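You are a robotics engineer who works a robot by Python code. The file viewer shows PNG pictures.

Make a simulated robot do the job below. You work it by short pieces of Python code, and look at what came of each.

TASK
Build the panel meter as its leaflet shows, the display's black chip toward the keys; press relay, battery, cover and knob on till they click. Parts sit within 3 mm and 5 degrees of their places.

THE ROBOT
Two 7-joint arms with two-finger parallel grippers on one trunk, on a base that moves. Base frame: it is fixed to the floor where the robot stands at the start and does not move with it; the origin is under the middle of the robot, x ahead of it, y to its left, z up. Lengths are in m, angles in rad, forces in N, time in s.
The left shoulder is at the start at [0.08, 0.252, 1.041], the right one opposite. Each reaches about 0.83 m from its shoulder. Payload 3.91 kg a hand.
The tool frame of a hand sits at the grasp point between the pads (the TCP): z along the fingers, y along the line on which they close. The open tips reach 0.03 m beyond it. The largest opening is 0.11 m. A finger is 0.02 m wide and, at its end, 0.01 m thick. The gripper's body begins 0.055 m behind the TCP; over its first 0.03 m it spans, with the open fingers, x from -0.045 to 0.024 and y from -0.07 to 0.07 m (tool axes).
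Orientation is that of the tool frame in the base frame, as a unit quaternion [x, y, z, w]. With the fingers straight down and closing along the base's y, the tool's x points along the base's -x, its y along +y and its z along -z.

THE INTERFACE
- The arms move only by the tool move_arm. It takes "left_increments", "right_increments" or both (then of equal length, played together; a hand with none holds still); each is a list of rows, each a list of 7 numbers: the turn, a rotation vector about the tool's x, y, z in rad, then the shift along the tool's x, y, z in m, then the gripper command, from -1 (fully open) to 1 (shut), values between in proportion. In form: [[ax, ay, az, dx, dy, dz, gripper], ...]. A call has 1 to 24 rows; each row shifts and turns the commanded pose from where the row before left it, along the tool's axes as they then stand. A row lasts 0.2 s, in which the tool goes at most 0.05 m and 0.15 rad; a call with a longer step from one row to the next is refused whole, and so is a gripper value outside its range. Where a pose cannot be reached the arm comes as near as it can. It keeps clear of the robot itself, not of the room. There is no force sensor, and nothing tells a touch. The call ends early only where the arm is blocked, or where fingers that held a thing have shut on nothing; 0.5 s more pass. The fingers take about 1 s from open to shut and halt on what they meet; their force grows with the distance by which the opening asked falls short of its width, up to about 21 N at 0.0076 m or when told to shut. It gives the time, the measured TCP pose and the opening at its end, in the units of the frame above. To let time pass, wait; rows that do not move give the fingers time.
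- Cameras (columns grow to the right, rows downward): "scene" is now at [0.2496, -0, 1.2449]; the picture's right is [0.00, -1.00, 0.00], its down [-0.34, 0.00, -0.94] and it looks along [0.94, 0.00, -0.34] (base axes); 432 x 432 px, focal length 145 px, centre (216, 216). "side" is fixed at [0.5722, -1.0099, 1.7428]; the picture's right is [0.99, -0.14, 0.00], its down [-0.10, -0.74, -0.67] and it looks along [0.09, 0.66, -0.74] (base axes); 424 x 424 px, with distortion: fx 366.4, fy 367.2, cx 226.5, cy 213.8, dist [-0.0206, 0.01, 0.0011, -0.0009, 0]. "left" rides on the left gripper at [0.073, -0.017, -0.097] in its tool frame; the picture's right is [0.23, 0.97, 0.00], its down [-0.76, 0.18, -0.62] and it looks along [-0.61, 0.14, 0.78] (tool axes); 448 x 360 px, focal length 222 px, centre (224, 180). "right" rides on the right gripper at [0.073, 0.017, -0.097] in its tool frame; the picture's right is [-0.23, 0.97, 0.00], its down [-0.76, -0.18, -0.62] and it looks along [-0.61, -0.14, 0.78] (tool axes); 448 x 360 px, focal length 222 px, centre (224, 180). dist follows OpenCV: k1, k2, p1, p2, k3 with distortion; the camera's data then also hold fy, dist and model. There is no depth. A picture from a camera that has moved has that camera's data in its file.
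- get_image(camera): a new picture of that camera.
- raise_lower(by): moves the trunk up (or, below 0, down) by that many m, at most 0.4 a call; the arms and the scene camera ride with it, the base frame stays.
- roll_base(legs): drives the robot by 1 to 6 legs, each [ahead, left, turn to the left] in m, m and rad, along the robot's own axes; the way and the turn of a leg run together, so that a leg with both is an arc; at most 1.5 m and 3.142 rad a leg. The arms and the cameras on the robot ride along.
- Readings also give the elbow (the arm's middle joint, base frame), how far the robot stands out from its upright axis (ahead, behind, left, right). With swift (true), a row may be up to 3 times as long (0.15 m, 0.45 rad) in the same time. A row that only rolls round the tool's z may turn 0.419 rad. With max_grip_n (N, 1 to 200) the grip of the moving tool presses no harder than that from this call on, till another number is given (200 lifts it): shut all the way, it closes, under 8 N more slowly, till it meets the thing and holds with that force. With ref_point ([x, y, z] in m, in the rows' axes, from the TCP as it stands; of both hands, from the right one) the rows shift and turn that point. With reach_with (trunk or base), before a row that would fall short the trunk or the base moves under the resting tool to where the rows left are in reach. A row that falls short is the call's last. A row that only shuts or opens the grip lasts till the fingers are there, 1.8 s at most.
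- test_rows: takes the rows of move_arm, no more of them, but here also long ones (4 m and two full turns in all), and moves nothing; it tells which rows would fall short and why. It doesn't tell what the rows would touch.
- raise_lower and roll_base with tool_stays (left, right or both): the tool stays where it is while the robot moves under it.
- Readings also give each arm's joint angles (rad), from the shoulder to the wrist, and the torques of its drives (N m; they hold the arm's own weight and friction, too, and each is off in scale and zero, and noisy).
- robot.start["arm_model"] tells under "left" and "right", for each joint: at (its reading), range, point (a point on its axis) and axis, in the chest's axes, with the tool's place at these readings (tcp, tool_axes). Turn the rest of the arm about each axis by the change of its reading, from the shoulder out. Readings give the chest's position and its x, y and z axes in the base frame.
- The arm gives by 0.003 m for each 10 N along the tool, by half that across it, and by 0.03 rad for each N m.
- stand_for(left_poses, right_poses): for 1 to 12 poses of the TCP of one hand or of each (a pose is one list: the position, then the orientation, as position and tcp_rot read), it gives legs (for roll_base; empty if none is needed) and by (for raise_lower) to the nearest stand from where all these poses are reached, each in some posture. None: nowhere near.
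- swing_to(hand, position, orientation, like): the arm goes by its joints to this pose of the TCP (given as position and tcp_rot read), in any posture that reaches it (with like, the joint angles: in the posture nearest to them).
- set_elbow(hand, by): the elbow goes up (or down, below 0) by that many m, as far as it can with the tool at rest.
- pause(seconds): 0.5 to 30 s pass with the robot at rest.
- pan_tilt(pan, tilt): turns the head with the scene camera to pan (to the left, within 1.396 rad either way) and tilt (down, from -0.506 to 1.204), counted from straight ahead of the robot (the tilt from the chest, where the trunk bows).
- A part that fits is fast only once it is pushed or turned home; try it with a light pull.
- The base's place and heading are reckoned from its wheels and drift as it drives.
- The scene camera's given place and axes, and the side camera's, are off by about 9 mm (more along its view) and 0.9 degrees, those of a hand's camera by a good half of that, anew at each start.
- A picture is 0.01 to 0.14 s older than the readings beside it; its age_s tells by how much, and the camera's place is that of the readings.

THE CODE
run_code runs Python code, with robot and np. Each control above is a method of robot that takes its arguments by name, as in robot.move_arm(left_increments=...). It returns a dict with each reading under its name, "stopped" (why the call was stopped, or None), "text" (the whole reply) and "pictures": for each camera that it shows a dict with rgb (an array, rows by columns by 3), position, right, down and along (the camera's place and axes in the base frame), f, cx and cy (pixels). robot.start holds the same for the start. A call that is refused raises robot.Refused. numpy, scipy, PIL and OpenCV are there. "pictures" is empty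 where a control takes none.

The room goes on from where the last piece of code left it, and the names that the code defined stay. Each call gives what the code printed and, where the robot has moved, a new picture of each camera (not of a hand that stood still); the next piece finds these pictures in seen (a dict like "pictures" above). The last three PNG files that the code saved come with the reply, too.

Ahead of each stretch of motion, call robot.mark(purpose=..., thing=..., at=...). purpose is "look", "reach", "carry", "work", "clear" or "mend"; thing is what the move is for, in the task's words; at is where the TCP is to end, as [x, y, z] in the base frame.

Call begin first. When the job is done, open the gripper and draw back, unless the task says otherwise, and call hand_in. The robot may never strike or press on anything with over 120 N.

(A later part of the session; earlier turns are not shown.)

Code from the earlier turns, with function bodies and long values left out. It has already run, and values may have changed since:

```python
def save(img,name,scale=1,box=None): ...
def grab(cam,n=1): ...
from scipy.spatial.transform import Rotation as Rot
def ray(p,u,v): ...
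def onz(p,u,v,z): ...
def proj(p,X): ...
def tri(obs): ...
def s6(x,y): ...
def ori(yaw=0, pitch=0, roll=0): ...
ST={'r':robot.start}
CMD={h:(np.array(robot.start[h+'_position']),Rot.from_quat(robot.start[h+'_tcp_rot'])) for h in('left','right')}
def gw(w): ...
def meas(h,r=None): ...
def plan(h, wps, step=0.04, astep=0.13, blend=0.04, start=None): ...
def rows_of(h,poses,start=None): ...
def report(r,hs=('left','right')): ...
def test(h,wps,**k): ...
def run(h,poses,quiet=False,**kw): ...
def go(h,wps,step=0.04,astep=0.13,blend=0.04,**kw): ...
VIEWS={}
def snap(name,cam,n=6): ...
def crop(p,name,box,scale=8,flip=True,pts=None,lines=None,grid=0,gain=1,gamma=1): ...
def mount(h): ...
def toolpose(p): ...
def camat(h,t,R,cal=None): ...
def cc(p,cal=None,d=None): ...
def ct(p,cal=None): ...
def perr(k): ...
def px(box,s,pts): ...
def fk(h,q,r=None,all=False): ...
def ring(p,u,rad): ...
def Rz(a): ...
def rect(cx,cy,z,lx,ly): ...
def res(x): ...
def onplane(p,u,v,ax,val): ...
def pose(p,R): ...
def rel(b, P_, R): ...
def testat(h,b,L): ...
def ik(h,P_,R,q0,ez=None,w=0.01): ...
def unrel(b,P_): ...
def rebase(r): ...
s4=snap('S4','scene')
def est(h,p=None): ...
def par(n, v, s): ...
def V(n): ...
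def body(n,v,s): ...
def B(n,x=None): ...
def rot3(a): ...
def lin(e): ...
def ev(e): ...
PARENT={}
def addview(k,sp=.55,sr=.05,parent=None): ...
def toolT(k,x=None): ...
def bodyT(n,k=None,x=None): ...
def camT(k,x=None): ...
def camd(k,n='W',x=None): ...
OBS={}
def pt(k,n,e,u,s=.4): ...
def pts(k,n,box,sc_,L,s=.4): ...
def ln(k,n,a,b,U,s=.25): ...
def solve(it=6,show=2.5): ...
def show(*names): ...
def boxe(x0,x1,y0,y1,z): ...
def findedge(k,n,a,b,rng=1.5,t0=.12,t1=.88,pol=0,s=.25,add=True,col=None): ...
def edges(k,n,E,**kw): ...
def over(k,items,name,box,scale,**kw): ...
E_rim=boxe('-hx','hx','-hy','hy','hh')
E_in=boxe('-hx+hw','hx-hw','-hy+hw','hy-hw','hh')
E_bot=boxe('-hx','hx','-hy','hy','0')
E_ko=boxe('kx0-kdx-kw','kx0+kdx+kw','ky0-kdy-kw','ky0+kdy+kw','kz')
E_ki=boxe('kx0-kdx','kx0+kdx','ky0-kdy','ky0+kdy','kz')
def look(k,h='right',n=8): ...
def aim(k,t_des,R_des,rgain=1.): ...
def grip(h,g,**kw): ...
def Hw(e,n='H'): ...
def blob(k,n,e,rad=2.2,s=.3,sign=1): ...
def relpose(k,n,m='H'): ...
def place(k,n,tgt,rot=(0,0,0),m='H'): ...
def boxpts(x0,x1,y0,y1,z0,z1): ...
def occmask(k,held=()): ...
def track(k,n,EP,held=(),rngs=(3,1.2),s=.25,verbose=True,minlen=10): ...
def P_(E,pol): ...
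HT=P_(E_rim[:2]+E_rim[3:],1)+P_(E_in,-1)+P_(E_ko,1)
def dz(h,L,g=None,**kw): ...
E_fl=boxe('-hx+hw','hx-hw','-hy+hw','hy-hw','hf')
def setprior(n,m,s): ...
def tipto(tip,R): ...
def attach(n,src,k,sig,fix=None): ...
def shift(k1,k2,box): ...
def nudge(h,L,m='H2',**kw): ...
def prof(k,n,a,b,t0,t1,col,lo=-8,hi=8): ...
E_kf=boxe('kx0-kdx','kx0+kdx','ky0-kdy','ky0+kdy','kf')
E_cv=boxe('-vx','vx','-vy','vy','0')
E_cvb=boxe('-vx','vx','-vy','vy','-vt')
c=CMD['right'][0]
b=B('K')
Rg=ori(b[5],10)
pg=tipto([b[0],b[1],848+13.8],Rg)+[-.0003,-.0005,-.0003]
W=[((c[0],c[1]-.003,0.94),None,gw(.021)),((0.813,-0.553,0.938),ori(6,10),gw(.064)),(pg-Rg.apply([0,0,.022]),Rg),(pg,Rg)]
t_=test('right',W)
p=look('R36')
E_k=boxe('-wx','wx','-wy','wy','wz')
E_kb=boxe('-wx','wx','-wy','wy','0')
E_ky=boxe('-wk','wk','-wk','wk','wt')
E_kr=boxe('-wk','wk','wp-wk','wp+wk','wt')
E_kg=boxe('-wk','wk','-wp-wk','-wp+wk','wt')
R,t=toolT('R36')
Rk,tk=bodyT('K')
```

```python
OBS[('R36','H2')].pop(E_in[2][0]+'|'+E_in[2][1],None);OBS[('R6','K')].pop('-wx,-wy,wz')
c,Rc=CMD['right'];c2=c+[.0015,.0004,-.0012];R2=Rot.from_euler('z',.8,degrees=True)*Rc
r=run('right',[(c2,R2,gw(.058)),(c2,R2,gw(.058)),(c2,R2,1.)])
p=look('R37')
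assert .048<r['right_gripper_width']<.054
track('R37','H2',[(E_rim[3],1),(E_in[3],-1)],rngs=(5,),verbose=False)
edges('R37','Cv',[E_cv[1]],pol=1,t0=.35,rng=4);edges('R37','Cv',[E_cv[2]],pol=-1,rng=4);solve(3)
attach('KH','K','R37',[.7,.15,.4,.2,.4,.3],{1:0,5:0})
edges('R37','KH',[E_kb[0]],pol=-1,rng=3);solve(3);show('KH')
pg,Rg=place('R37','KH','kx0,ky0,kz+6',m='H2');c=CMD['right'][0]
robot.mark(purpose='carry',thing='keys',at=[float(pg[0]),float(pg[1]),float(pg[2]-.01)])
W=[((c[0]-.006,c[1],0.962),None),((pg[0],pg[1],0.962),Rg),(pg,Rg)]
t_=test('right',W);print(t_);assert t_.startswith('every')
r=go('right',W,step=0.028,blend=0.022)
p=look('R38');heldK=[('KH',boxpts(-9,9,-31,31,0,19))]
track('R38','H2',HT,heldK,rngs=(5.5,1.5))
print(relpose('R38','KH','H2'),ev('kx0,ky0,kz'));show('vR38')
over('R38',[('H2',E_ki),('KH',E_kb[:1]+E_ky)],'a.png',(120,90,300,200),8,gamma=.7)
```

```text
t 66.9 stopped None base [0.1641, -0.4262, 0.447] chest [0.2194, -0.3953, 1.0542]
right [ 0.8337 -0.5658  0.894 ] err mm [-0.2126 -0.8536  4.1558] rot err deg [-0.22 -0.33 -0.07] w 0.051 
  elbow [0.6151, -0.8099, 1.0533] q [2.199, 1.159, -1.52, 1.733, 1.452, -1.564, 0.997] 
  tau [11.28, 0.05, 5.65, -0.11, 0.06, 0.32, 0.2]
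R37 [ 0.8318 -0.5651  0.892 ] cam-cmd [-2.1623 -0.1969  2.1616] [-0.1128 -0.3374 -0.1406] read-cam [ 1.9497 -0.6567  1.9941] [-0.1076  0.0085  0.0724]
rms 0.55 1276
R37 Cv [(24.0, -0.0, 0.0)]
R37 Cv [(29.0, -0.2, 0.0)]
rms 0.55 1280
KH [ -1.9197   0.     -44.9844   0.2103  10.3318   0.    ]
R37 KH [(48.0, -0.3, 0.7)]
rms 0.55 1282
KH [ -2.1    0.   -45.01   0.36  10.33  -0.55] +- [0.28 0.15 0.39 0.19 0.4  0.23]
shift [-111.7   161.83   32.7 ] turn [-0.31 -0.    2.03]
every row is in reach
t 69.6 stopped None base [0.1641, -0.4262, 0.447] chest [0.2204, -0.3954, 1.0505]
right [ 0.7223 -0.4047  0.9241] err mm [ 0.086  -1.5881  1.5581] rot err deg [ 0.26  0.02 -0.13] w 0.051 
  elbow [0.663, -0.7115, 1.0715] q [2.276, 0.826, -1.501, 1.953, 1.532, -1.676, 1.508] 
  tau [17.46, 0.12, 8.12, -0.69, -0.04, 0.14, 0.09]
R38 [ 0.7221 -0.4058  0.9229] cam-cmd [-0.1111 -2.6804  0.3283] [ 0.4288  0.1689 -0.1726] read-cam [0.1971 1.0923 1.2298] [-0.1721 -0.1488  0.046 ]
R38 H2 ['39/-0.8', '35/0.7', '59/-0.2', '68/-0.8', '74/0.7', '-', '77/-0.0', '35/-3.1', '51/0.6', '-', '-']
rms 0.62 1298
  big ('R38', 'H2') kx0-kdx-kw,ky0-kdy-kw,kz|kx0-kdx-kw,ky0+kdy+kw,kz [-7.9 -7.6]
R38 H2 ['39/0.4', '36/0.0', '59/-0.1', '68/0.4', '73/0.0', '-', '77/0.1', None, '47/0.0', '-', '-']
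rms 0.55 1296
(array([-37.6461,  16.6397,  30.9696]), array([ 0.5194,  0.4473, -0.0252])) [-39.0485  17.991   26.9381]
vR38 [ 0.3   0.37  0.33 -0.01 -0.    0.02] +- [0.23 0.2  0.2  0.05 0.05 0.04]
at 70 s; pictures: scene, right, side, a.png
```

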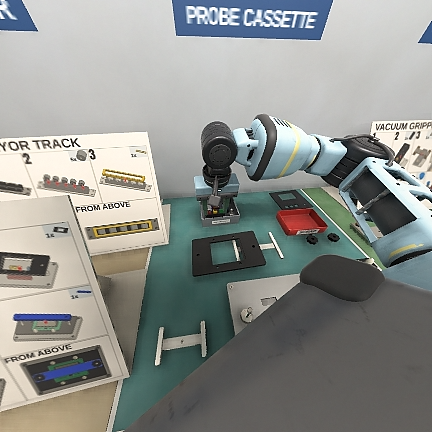

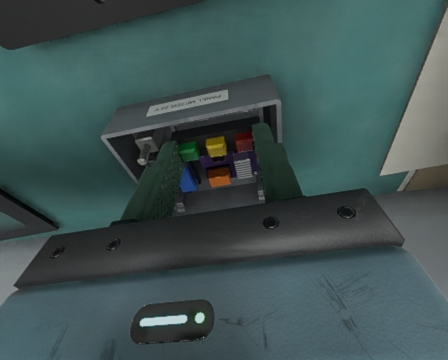

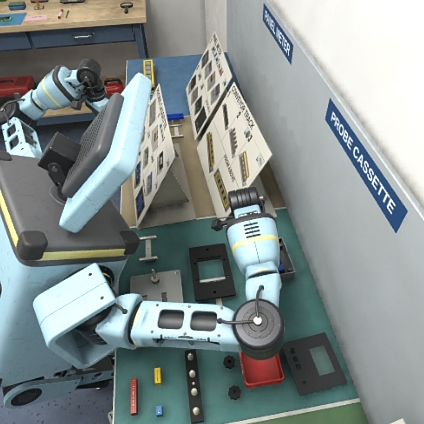

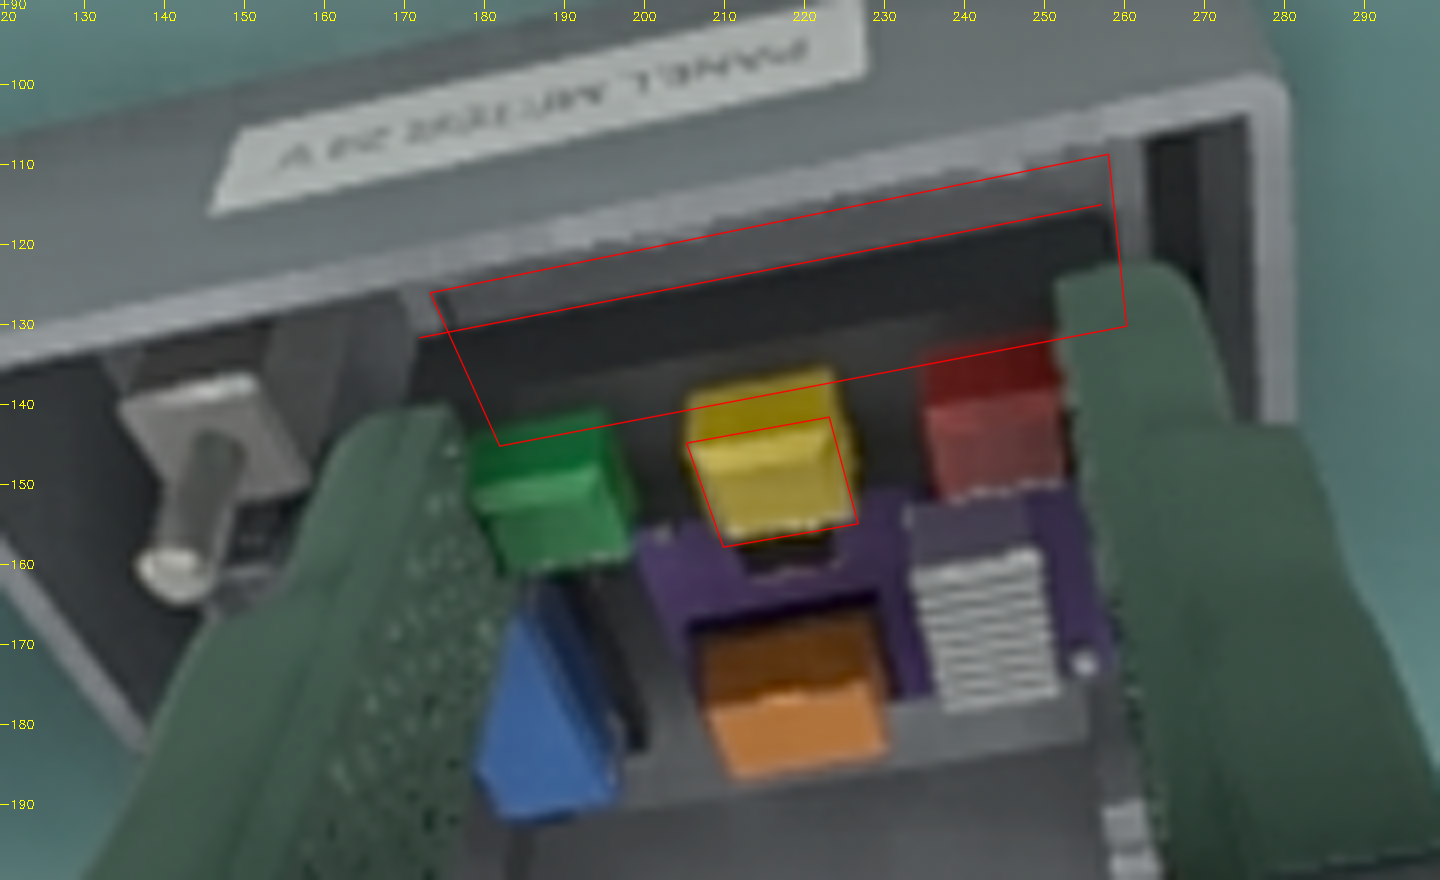

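```python
HT2=P_(E_rim[:2]+E_rim[3:],1)+P_(E_in,-1)+[(E_ko[1],1),(E_fl[2],1),(E_bot[0],[1,-.5,0])]
pt('R38','H2','sx,sy,sz',px((120,90),8,(174,583)),.4)
track('R38','H2',HT2,heldK,rngs=(1.5,))
edges('R38','KH',[E_kb[0]],pol=-1)
for k,n in(('R36','K'),('R37','KH'),('R38','KH')):
    edges(k,n,[('-wk,-wk,wz','-wk,wk,wz')],pol=1);edges(k,n,[('-wk,-wk,wt','-wk,-wk,wz'),('-wk,wk,wz','-wk,wk,wt')],pol=1,t0=.25,t1=.75)
solve();show('KH H2 vR38 wk wz');print(relpose('R38','KH','H2'),ev('kx0,ky0,kz'))
pg,Rg=place('R38','KH','kx0,ky0+.2,kz+1.5',m='H2')
r=go('right',[(pg,Rg)],step=0.002)
p=look('R39');track('R39','H2',HT2,heldK,rngs=(4,1.5))
print(relpose('R39','KH','H2'),ev('kx0,ky0,kz'))
over('R39',[('H2',E_ki),('KH',E_kb[:1])],'a.png',(150,95,290,165),10,gamma=.7)
```

```text
R38 H2 ['39/0.0', '36/0.0', '59/-0.1', '68/0.0', '73/0.0', '-', '77/0.1', '49/0.0', '25/0.3', None]
rms 0.57 1300
  big ('R38', 'H2') hx-hw,hy-hw,hf|hx-hw,-hy+hw,hf [-2.4  4.7]
R38 KH [(39.0, 0.0, 0.3)]
R36 K [(54.0, 0.9, 0.0)]
R36 K [(56.0, 0.6, 0.0), None]
R37 KH [(48.0, 0.8, 0.0)]
R37 KH [(54.0, 0.0, 0.0), (50.0, -0.7, 0.0)]
R38 KH [(53.0, 0.8, 0.0)]
R38 KH [(54.0, 0.0, 0.0), (55.0, -0.7, 0.0)]
rms 0.58 1318
  big ('R38', 'H2') hx-hw,hy-hw,hf|hx-hw,-hy+hw,hf [-2.2  4.9]
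KH [ -2.05   0.12 -44.92   0.34  10.48  -0.74] +- [0.26 0.11 0.37 0.18 0.38 0.2 ]
H2 [ 766.56 -419.47  848.01    0.01    0.01    2.7 ] +- [0.13 0.15 0.21 0.02 0.02 0.06]
vR38 [ 0.33  0.43  0.28 -0.02 -0.    0.02] +- [0.23 0.19 0.2  0.05 0.05 0.04]
wk=6.16(0.07) wz=12.13(0.27)
(array([-37.6283,  16.8302,  31.0161]), array([ 0.5197,  0.5913, -0.2294])) [-39.0625  17.9959  26.9426]
shift [-1.97  1.66 -2.63] turn [-0.49 -0.62  0.23]
t 70.3 stopped None base [0.1641, -0.4262, 0.447] chest [0.2205, -0.3952, 1.0505]
right [ 0.7207 -0.4029  0.9218] err mm [ 0.4608 -1.4436  1.8921] rot err deg [0.03 0.04 0.16] w 0.051 
  elbow [0.6664, -0.706, 1.0726] q [2.274, 0.81, -1.508, 1.955, 1.518, -1.684, 1.515] 
  tau [16.65, -0.45, 7.89, -0.67, -0.13, 0.1, 0.18]
R39 [ 0.7193 -0.4027  0.9212] cam-cmd [-0.9804 -1.227   1.2793] [0.0169 0.0675 0.1778] read-cam [ 1.4412 -0.2166  0.6127] [ 0.0124 -0.0322 -0.0192]
R39 H2 ['39/-1.1', '27/1.8', '53/-1.4', '96/-1.0', '61/2.0', '-', '74/-1.2', '-', '30/0.4', '3/0.2']
rms 0.59 1334
  big ('R38', 'H2') hx-hw,hy-hw,hf|hx-hw,-hy+hw,hf [-2.4  4.7]
  big ('R39', 'H2') -hx,-hy,0|-hx,hy,0 [2.8 3.6]
R39 H2 ['39/-0.3', '28/0.0', '53/-0.2', '96/-0.2', '-', '-', '74/0.0', '-', '30/0.1', '3/0.8']
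rms 0.59 1334
  big ('R38', 'H2') hx-hw,hy-hw,hf|hx-hw,-hy+hw,hf [-2.4  4.7]
  big ('R39', 'H2') -hx,-hy,0|-hx,hy,0 [2.8 3.7]
(array([-39.1766,  19.7464,  28.7945]), array([-0.3538, -0.028 ,  0.3163])) [-39.0746  18.0012  26.6985]
at 70 s; pictures: scene, right, side, a.png
```

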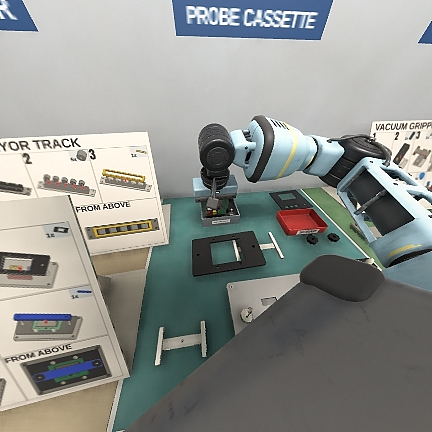

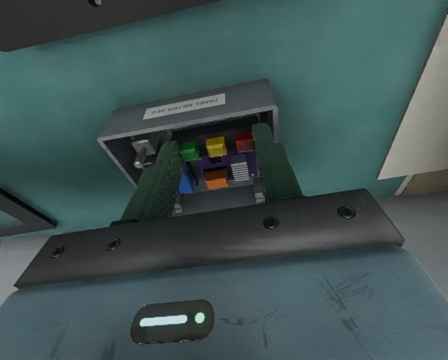

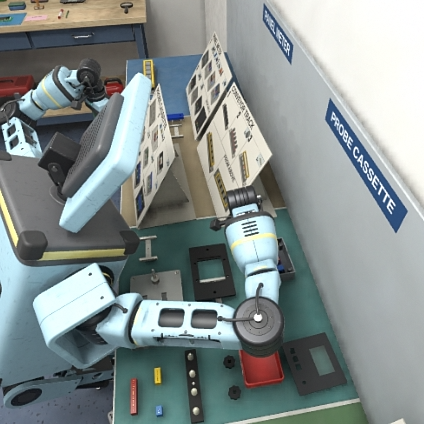

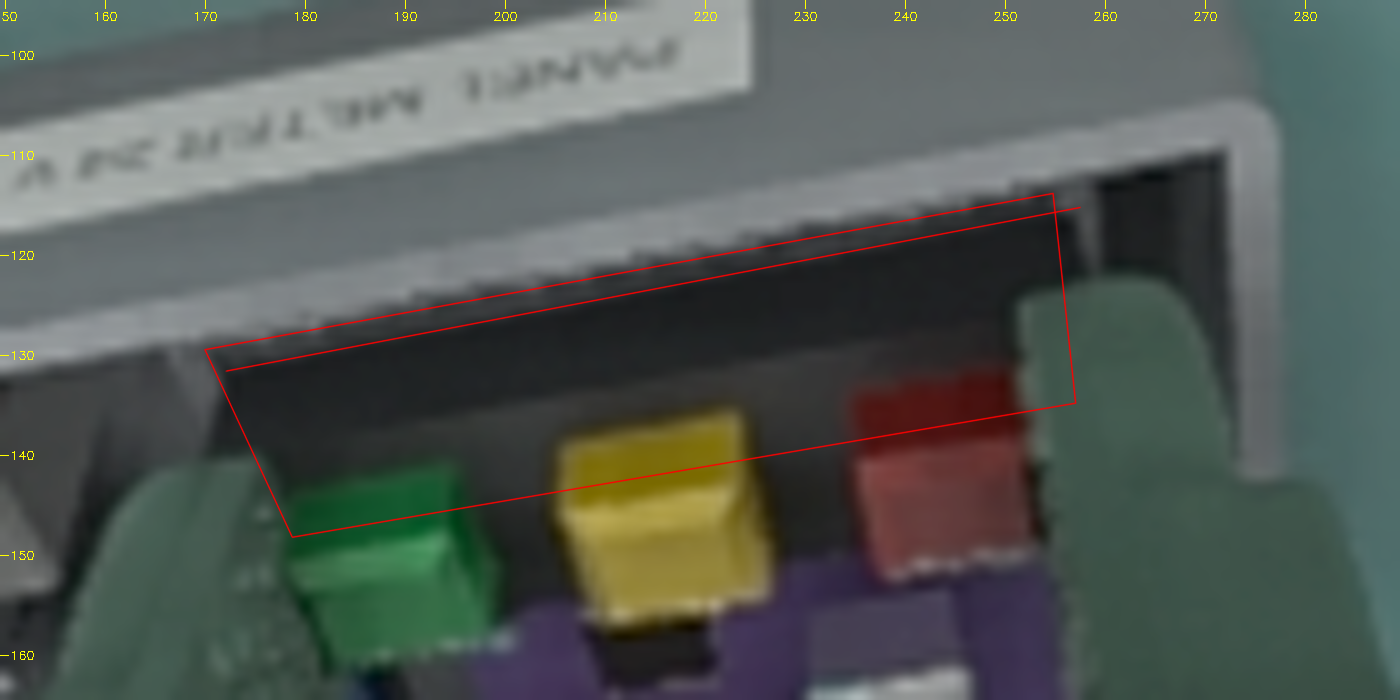

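```python
HT2=P_(E_rim[:2]+E_rim[3:],1)+P_(E_in,-1)+[(E_ko[1],1)]
for k in('R38','R39'):
    for e in(E_fl[2],E_bot[0]):OBS[(k,'H2')].pop(e[0]+'|'+e[1],None)
solve(3);print(relpose('R39','KH','H2'),ev('kx0,ky0,kz'))
r=nudge('right',[(0,-1.,0),(0,-1.9,-.4)])
p=look('R40');track('R40','H2',HT2,heldK,rngs=(4,1.5))
print(relpose('R40','KH','H2'),ev('kx0,ky0,kz'))
over('R40',[('H2',E_ki),('KH',E_kb[:1])],'a.png',(150,95,290,165),10,gamma=.7)
```

```text
rms 0.56 1328
(array([-38.8575,  19.7038,  28.842 ]), array([-0.3533, -0.054 ,  0.3061])) [-39.0575  17.9941  26.946 ]
t 71.0 stopped None base [0.1641, -0.4262, 0.447] chest [0.2205, -0.3953, 1.0505]
right [ 0.7217 -0.404   0.9208] err mm [ 1.3707 -0.6458  1.2923] rot err deg [0.03 0.04 0.16] w 0.051 
  elbow [0.6623, -0.7082, 1.0718] q [2.272, 0.817, -1.508, 1.957, 1.515, -1.682, 1.51] 
  tau [16.9, 0.25, 7.94, -0.43, -0.17, 0.17, 0.19]
R40 [ 0.7217 -0.4042  0.9192] cam-cmd [ 1.3495 -0.854  -0.3439] [-0.164   0.1076  0.0724] read-cam [0.0211 0.2082 1.6362] [ 0.1934 -0.0721  0.0862]
R40 H2 ['41/-0.2', '33/0.6', '53/-0.4', '97/-0.1', '75/0.8', '-', '71/-0.2', '-']
rms 0.55 1340
R40 H2 ['41/-0.1', '33/-0.1', '53/-0.1', '97/0.0', '74/0.1', '-', '72/0.1', '-']
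rms 0.55 1340
(array([-37.7687,  17.404 ,  27.3353]), array([-0.4964, -0.0119,  0.2175])) [-39.0532  17.992   26.9472]
at 71 s; pictures: scene, side, a.png
```

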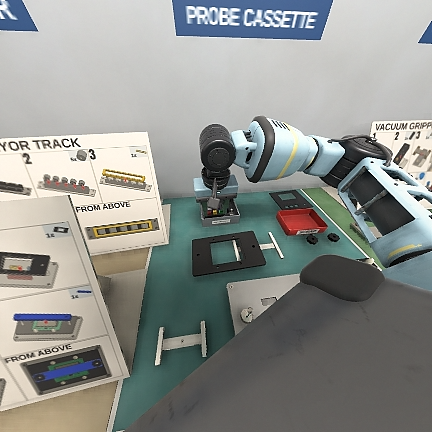

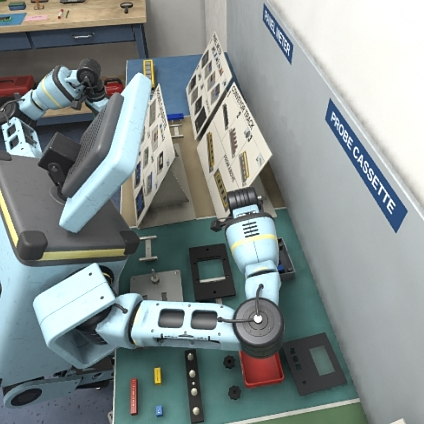

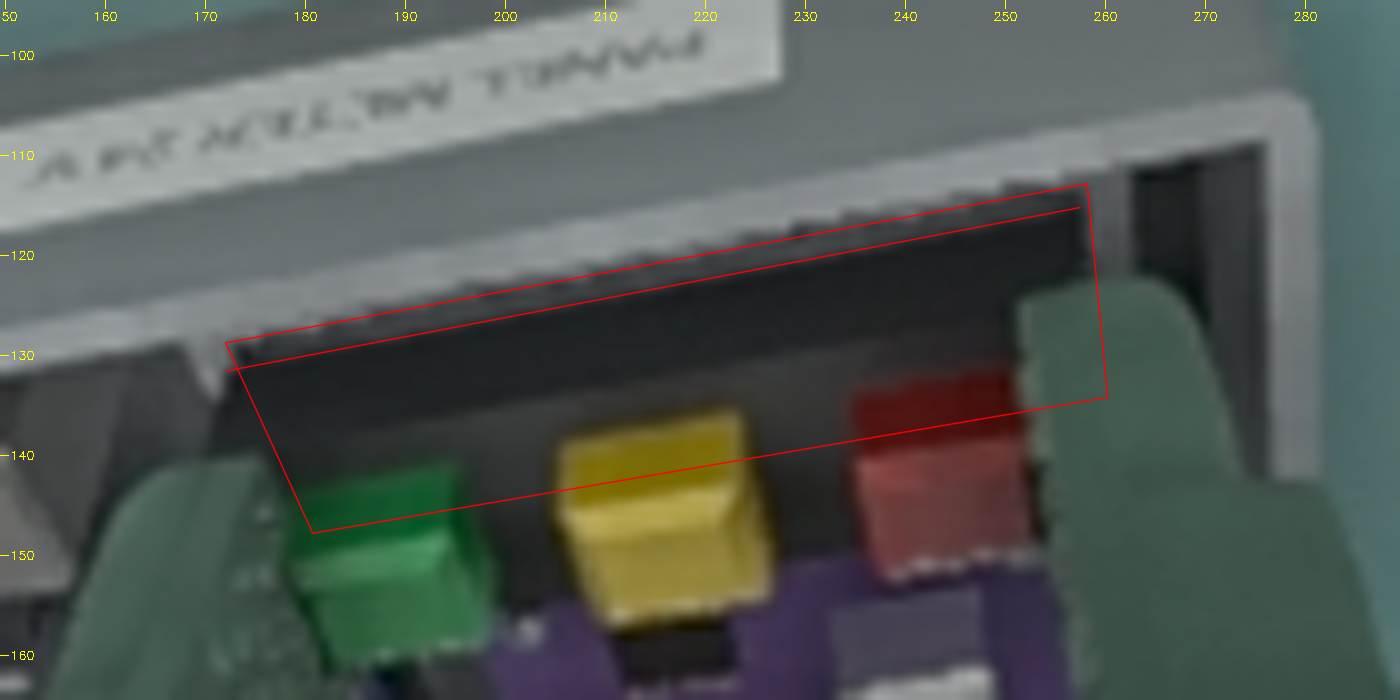

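```python
r=nudge('right',[(-1.0,.4,0)])
p=look('R41');track('R41','H2',HT2,heldK,rngs=(4,1.5),verbose=False)
e=relpose('R41','KH','H2');print(e,ev('kx0,ky0,kz'))
d=(ev('kx0,ky0,kz')-e[0])
if np.abs(d[:2]).max()<.55:
    r=nudge('right',[(d[0]*.6,d[1]*.6,z) for z in(-1.5,-3,-4.5,-5.5)])
    p=look('R42');track('R42','H2',HT2,heldK,rngs=(4,1.5),verbose=False);print(relpose('R42','KH','H2'));k='R42'
else:k='R41'
over(k,[('H2',E_ki),('KH',E_kb[:1])],'a.png',(150,95,290,165),10,gamma=.7)
```

```text
t 71.5 stopped None base [0.1641, -0.4262, 0.447] chest [0.2205, -0.3953, 1.0505]
right [ 0.7197 -0.4041  0.92  ] err mm [ 0.3885 -1.0978  0.4921] rot err deg [0.03 0.04 0.16] w 0.051 
  elbow [0.6623, -0.7082, 1.0718] q [2.272, 0.817, -1.508, 1.962, 1.515, -1.682, 1.513] 
  tau [16.87, -0.7, 7.96, -0.7, -0.09, 0.08, 0.18]
R41 [ 0.7206 -0.4038  0.9192] cam-cmd [ 1.334  -0.8256 -0.3087] [-0.1223  0.1427  0.149 ] read-cam [-0.9455 -0.2722  0.8008] [ 0.1517 -0.1072  0.0096]
rms 0.55 1352
rms 0.55 1352
(array([-38.9821,  17.6096,  27.333 ]), array([-0.471 ,  0.0145,  0.2716])) [-39.0513  17.9911  26.9464]
t 72.6 stopped None base [0.1641, -0.4262, 0.447] chest [0.2202, -0.3954, 1.0505]
right [ 0.719  -0.4025  0.9165] err mm [-0.2585  0.2749  2.4921] rot err deg [ 0.15 -0.08  0.17] w 0.051 
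  elbow [0.6656, -0.7089, 1.0671] q [2.264, 0.817, -1.51, 1.965, 1.506, -1.674, 1.517] 
  tau [14.52, -0.62, 6.59, -0.5, 0.13, 0.18, 0.22]
R42 [ 0.7183 -0.4036  0.9158] cam-cmd [-0.9733 -0.7922  1.802 ] [ 0.1292 -0.0255  0.15  ] read-cam [0.7148 1.0671 0.6901] [ 0.0178 -0.0497  0.0197]
rms 0.55 1364
rms 0.55 1364
(array([-39.2201,  18.6317,  23.7672]), array([-0.2703, -0.1458,  0.2768]))
at 73 s; pictures: scene, right, side, a.png
```

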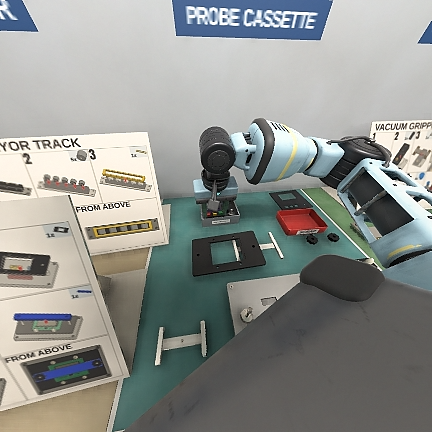

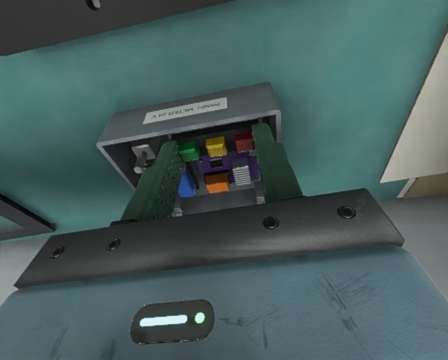

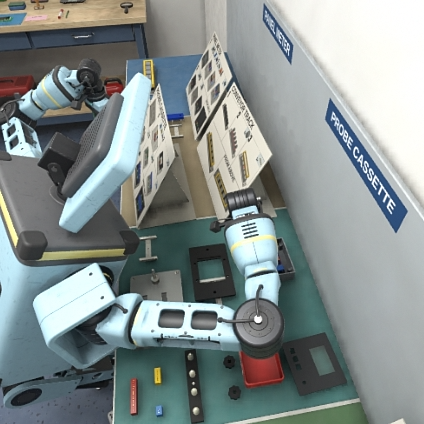

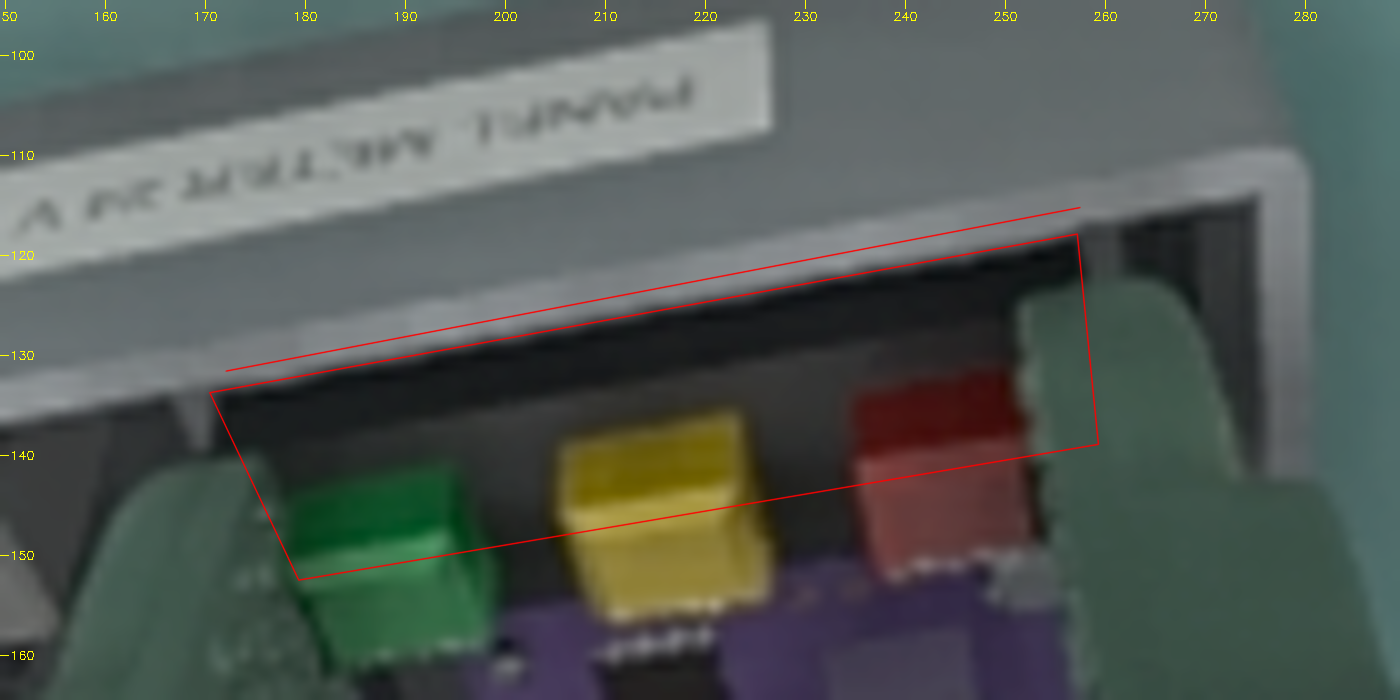

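```python
robot.mark(purpose='clear',thing='keys',at=[0.54,-0.62,0.99])
c,Rc=CMD['right']
r=run('right',[(c+[0,-.0005,.0012],Rc,1.),(c+[0,-.0005,.0012],Rc,gw(.057))],quiet=True)
r=go('right',[((c[0]-.002,c[1],0.945),None)],step=0.016)
p=look('R43');track('R43','H2',HT2,heldK,rngs=(5,1.5),verbose=False)
PARENT['KI']='H2';body('KI',np.r_[ev('kx0,ky0,23.5'),0,0,0],[.5,.5,1,.5,.5,.5])
over('R43',[('H2',E_ki),('KI',E_k+E_ky+E_kr+E_kg)],'a.png',(130,70,290,190),8,gamma=.7)
print('vac leaflet',onz(s4,356,216,.85),onz(s4,431,210,.85),'plate',onz(s4,385,233,.87))
for P_2,yw,pt_ in[((0.54,-0.62,0.99),15,10),((0.56,-0.66,0.98),15,5),((0.55,-0.72,0.98),10,5),((0.58,-0.55,0.98),15,10)]:
    print(P_2,test('right',[((0.68,-0.45,0.97),None),(P_2,ori(yw,pt_))]))
    qq,e=ik('right',np.array(P_2),ori(yw,pt_),np.array(ST['r']['right_joint angles']));print(qq.round(2),e,fk('right',qq,all=True)[2][3])
```

```text
t 74.1 stopped None base [0.1641, -0.4262, 0.447] chest [0.2218, -0.396, 1.0524]
right [ 0.7165 -0.4024  0.9447] err mm [-0.7585  0.3749 -0.3   ] rot err deg [ 0.15 -0.08  0.17] w 0.0571 
  elbow [0.6627, -0.7081, 1.0822] q [2.321, 0.808, -1.499, 1.951, 1.564, -1.709, 1.513] 
  tau [17.02, -0.25, 7.89, -1.01, -0.11, 0.06, 0.12]
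R43 [ 0.7168 -0.4028  0.9457] cam-cmd [-0.4388 -0.0689  0.7191] [0.2084 0.0213 0.1565] read-cam [-0.3198  0.4438 -1.0191] [-0.0614 -0.0965  0.0131]
rms 0.55 1380
rms 0.55 1380
vac leaflet [ 0.7106 -0.9097  0.85  ] [ 0.7116 -1.2164  0.85  ] plate [ 0.6142 -0.9056  0.87  ]
(0.54, -0.62, 0.99) right hand would fall short: row 6, 7, 8 (row 6: joint 4 at its end (1 is at the shoulder); short by 0.011 m and 0.017 rad; the last pose is in reach with the trunk moved by -0.1 m; with reach_with the robot looks for a place from which the rows are in reach)
[ 2.13  1.57 -0.83  2.51  2.12 -1.91  1.23] 0.026731932705992396 [ 0.5108 -0.906   1.061 ]
(0.56, -0.66, 0.98) right hand would fall short: row 7, 8 (row 7: joint 4 at its end (1 is at the shoulder); short by 0.017 m and 0.017 rad; the last pose is in reach with the trunk moved by -0.05 m; with reach_with the robot looks for a place from which the rows are in reach)
[ 2.4   1.74 -1.19  2.51  2.03 -1.92  1.03] 0.008849996007666946 [ 0.4601 -0.9301  1.0449]
(0.55, -0.72, 0.98) right hand would fall short: row 8, 9 (row 8: joint 4 at its end (1 is at the shoulder); short by 0.012 m and 0.0 rad; the last pose is in reach with the trunk moved by -0.05 m; with reach_with the robot looks for a place from which the rows are in reach)
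[ 2.51  1.98 -1.24  2.51  2.   -2.01  0.88] 0.0027270187848127433 [ 0.3905 -0.9462  1.0136]
(0.58, -0.55, 0.98) right hand would fall short: row 6 (row 6: joint 4 at its end (1 is at the shoulder); short by 0.013 m and 0.017 rad; the last pose is in reach with the trunk moved by -0.05 m; with reach_with the robot looks for a place from which the rows are in reach)
[ 2.33  1.29 -1.18  2.51  1.91 -1.83  1.45] 0.005991718639610638 [ 0.5845 -0.8475  1.0737]
at 74 s; pictures: scene, right, side, a.png
```

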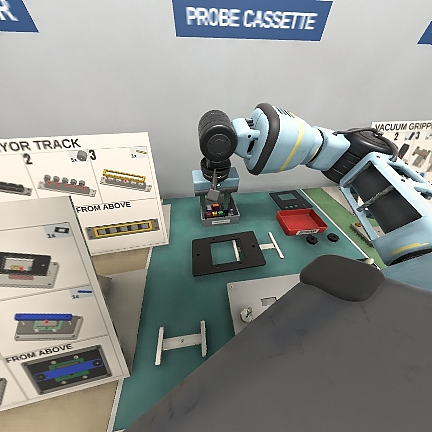

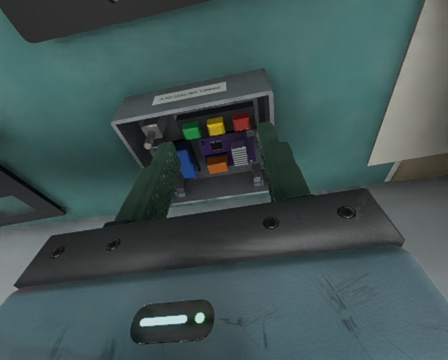

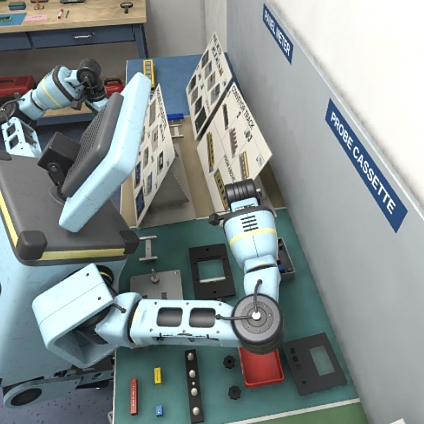

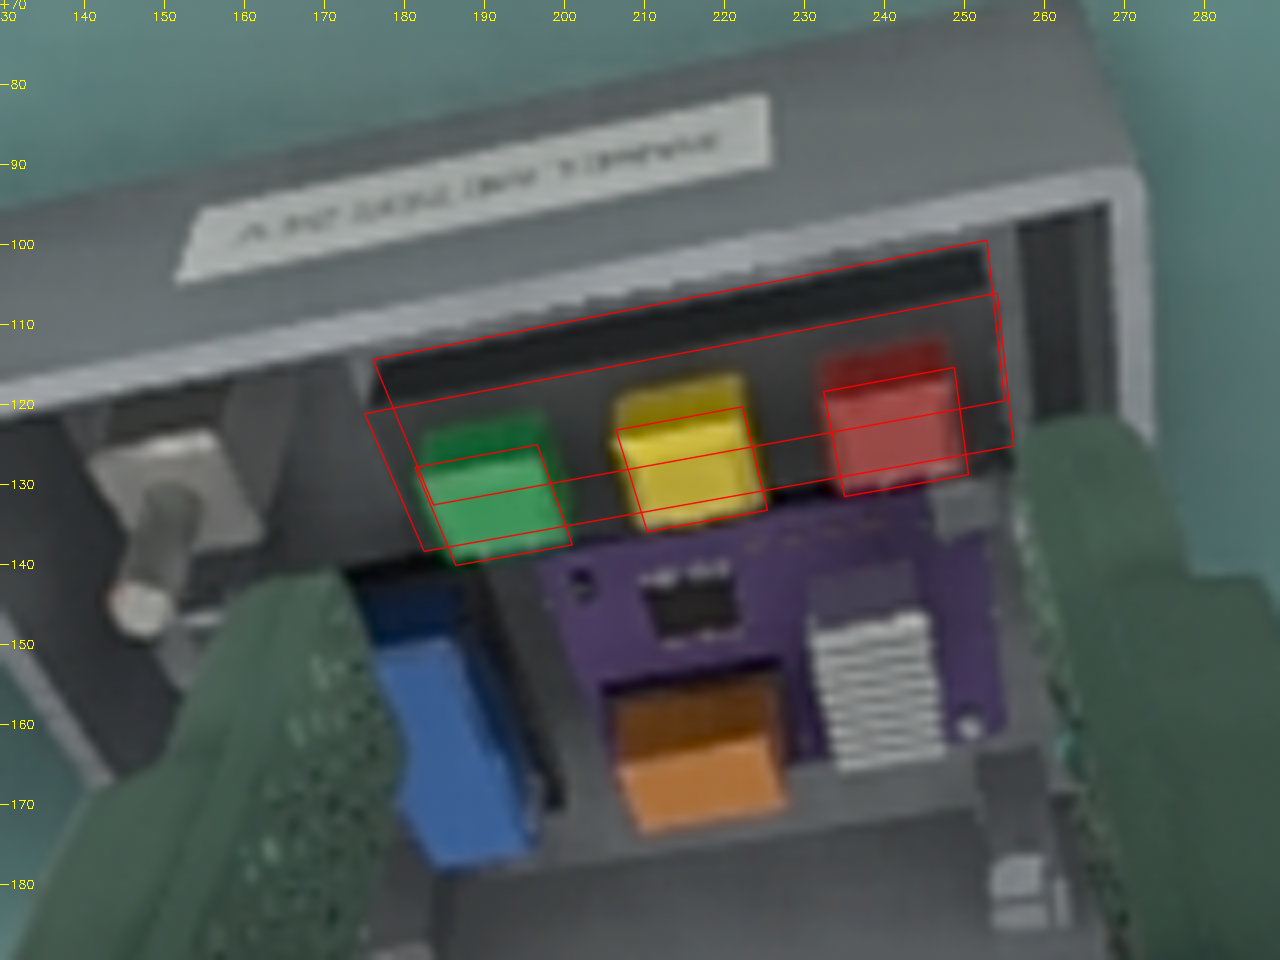

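```python
W=[((0.69,-0.46,0.965),None),((0.61,-0.71,0.965),ori(12,5))]
t_=test('right',W);print(t_);assert t_.startswith('every')
bB=(0.16,-0.90,-0.26)
LL=[((0.70,-0.46,0.97),ori(2.7,0)),((0.787,-0.419,0.945),ori(2.7,0)),((0.787,-0.419,0.90),ori(2.7,0)),((0.787,-0.419,0.95),ori(2.7,0)),((0.74,-0.70,0.95),ori(5.6,25)),((0.754,-0.70,0.885),ori(5.6,25)),((0.74,-0.70,0.95),ori(5.6,25)),((0.714,-0.404,0.95),ori(2.7,25)),((0.714,-0.404,0.91),ori(2.7,25)),((0.729,-0.459,0.92),ori(2.7,0))]
t2=testat('left',bB,LL);print(t2);assert t2.startswith('every')
robot.mark(purpose='clear',thing='keys',at=[0.61,-0.71,0.965])
r=go('right',W,step=0.045,blend=0.05)
robot.mark(purpose='carry',thing='display',at=[0.787,-0.419,0.905])
r=robot.roll_base(legs=[[-0.2085,-0.4257,0],[0,0,-0.705]]);rebase(r)
r=robot.pan_tilt(pan=0.85,tilt=0.75);ST['r']=r
for h in CMD: CMD[h]=est(h)
s6_=snap('S6','scene');snap('D6','side');p=look('L9','left')
for k in('L6','L9'):print([ring(VIEWS[k],u,4.5) for u in px((110,50),5,[(237,112),(989,284)])])
over('L9',[('H2',E_rim),('Cv',E_cv)],'a.png',(0,0,448,250),3)
```

```text
every row is in reach
every row is in reach
t 76.4 stopped None base [0.1642, -0.4262, 0.447] chest [0.2219, -0.3959, 1.0528]
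right [ 0.6101 -0.7106  0.9642] err mm [ 0.1 -0.6 -0.8] rot err deg [ 0.05 -0.07  0.3 ] w 0.0571 
  elbow [0.4221, -0.9398, 1.0331] q [2.396, 1.868, -1.318, 2.393, 1.824, -1.885, 0.785] 
  tau [2.44, -3.25, 6.12, -1.96, -0.07, 0.05, 0.14]
t 84.4 stopped stopped in leg 1: the robot was blocked (the scanner: something stands in the base's way); the commanded pose is now the measured one base [0.1607, -0.8271, 0.456] chest [0.2171, -0.7997, 1.0524]
left [ 0.277  -0.2389  1.0018] err mm [ 2.6142 -2.4945  0.5632] rot err deg [-0.08 -0.08 -0.14] w 0.0684 
  elbow [-0.0013, -0.2534, 1.0547] q [2.419, 1.569, -1.347, 2.023, -1.344, 2.009, -2.466] 
  tau [6.13, -4.55, 6.86, -1.23, -0.05, 0.07, -0.06]
right [ 0.6101 -1.1104  0.9646] err mm [ 1.0639 -3.5236 -0.4   ] rot err deg [ 0.14 -0.06  0.25] w 0.0571 
  elbow [0.4239, -1.3434, 1.0338] q [2.396, 1.866, -1.318, 2.393, 1.824, -1.885, 0.787] 
  tau [3.09, -3.06, 5.94, -1.53, 0.02, 0.15, 0.2]
L9 [ 0.2747 -0.2389  1.0007] cam-cmd [-0.9352 -0.0178 -0.4292] [ 0.0079  0.0151 -0.0132] read-cam [2.338  0.0445 1.073 ] [-0.0262 -0.0502  0.0441]
[array([156.8434,  72.2601]), array([307.6949, 106.5113])]
[array([156.9356,  72.129 ]), array([307.7214, 106.5393])]
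at 86 s; pictures: scene, right, left, side, a.png
```

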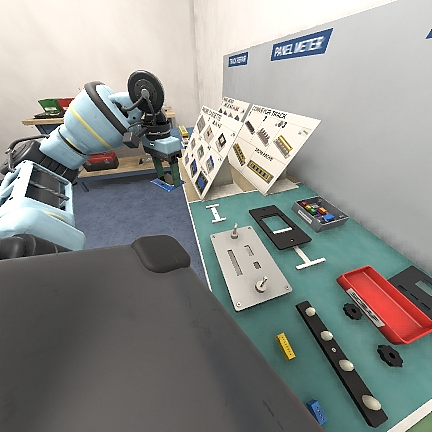

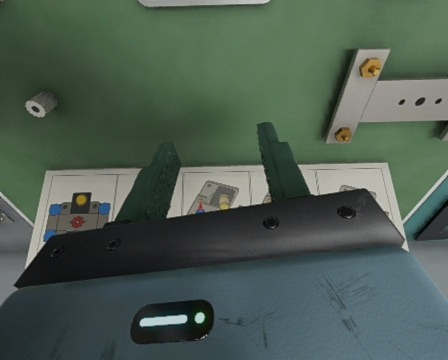

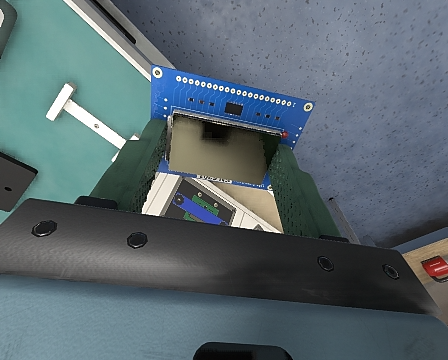

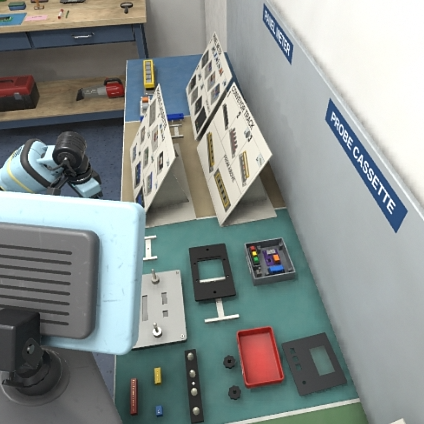

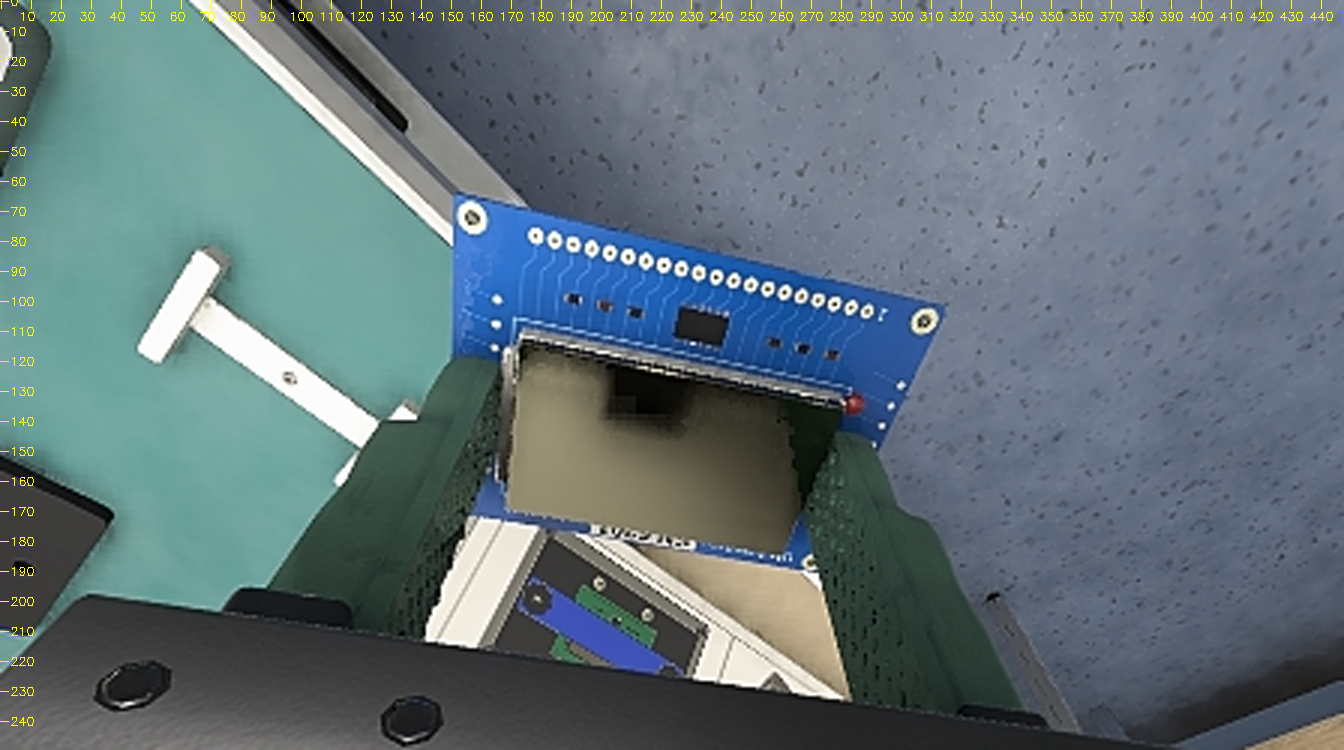

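```python
bB=(0.161,-0.827,-0.26)
t2=testat('left',bB,LL);print(t2);assert t2.startswith('every')
W=[((0.335,-0.31,0.975),ori(38,0))]
t_=test('left',W);print(t_);assert t_.startswith('every')
r=go('left',W,step=0.035)
r=robot.roll_base(legs=[[0,0,-0.715]]);rebase(r)
for h in CMD: CMD[h]=est(h)
s7=snap('S7','scene');snap('D7','side');p=look('L10','left')
over('L10',[('H2',E_rim),('Cv',E_cv)],'a.png',(0,0,448,250),3)
```

```text
every row is in reach
every row is in reach
t 87.6 stopped None base [0.1606, -0.8271, 0.456] chest [0.217, -0.7997, 1.0524]
left [ 0.3357 -0.3093  0.9748] err mm [ 0.7  0.7 -0.2] rot err deg [ 0.15 -0.07  0.17] w 0.0684 
  elbow [0.0528, -0.2383, 1.064] q [2.337, 1.407, -1.349, 2.161, -1.316, 1.883, -2.131] 
  tau [7.56, -3.0, 6.8, -2.14, -0.11, 0.18, -0.06]
t 89.8 stopped None base [0.1635, -0.8273, -0.25] chest [0.2227, -0.842, 1.0527]
left [ 0.6293 -0.545   0.9759] err mm [-2.4039  1.9558  0.9   ] rot err deg [ 0.11 -0.12  0.27] w 0.0684 
  elbow [0.4601, -0.3076, 1.0659] q [2.337, 1.405, -1.349, 2.159, -1.316, 1.885, -2.133] 
  tau [8.16, -2.02, 7.17, -1.41, -0.04, 0.01, -0.1]
right [ 0.3212 -1.333   0.9658] err mm [-0.2016  1.2173  0.8837] rot err deg [0.04 0.05 0.13] w 0.0571 
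  elbow [0.0272, -1.3913, 1.0288] q [2.396, 1.868, -1.318, 2.393, 1.824, -1.885, 0.787] 
  tau [2.4, -3.54, 5.91, -1.64, 0.01, 0.11, 0.22]
L10 [ 0.6277 -0.5436  0.9755] cam-cmd [-0.6458  0.567  -0.1599] [-0.0224  0.0138  0.0324] read-cam [ 1.6144 -1.4174  0.3998] [ 0.0747 -0.046  -0.1079]
at 90 s; pictures: scene, right, left, side, a.png
```

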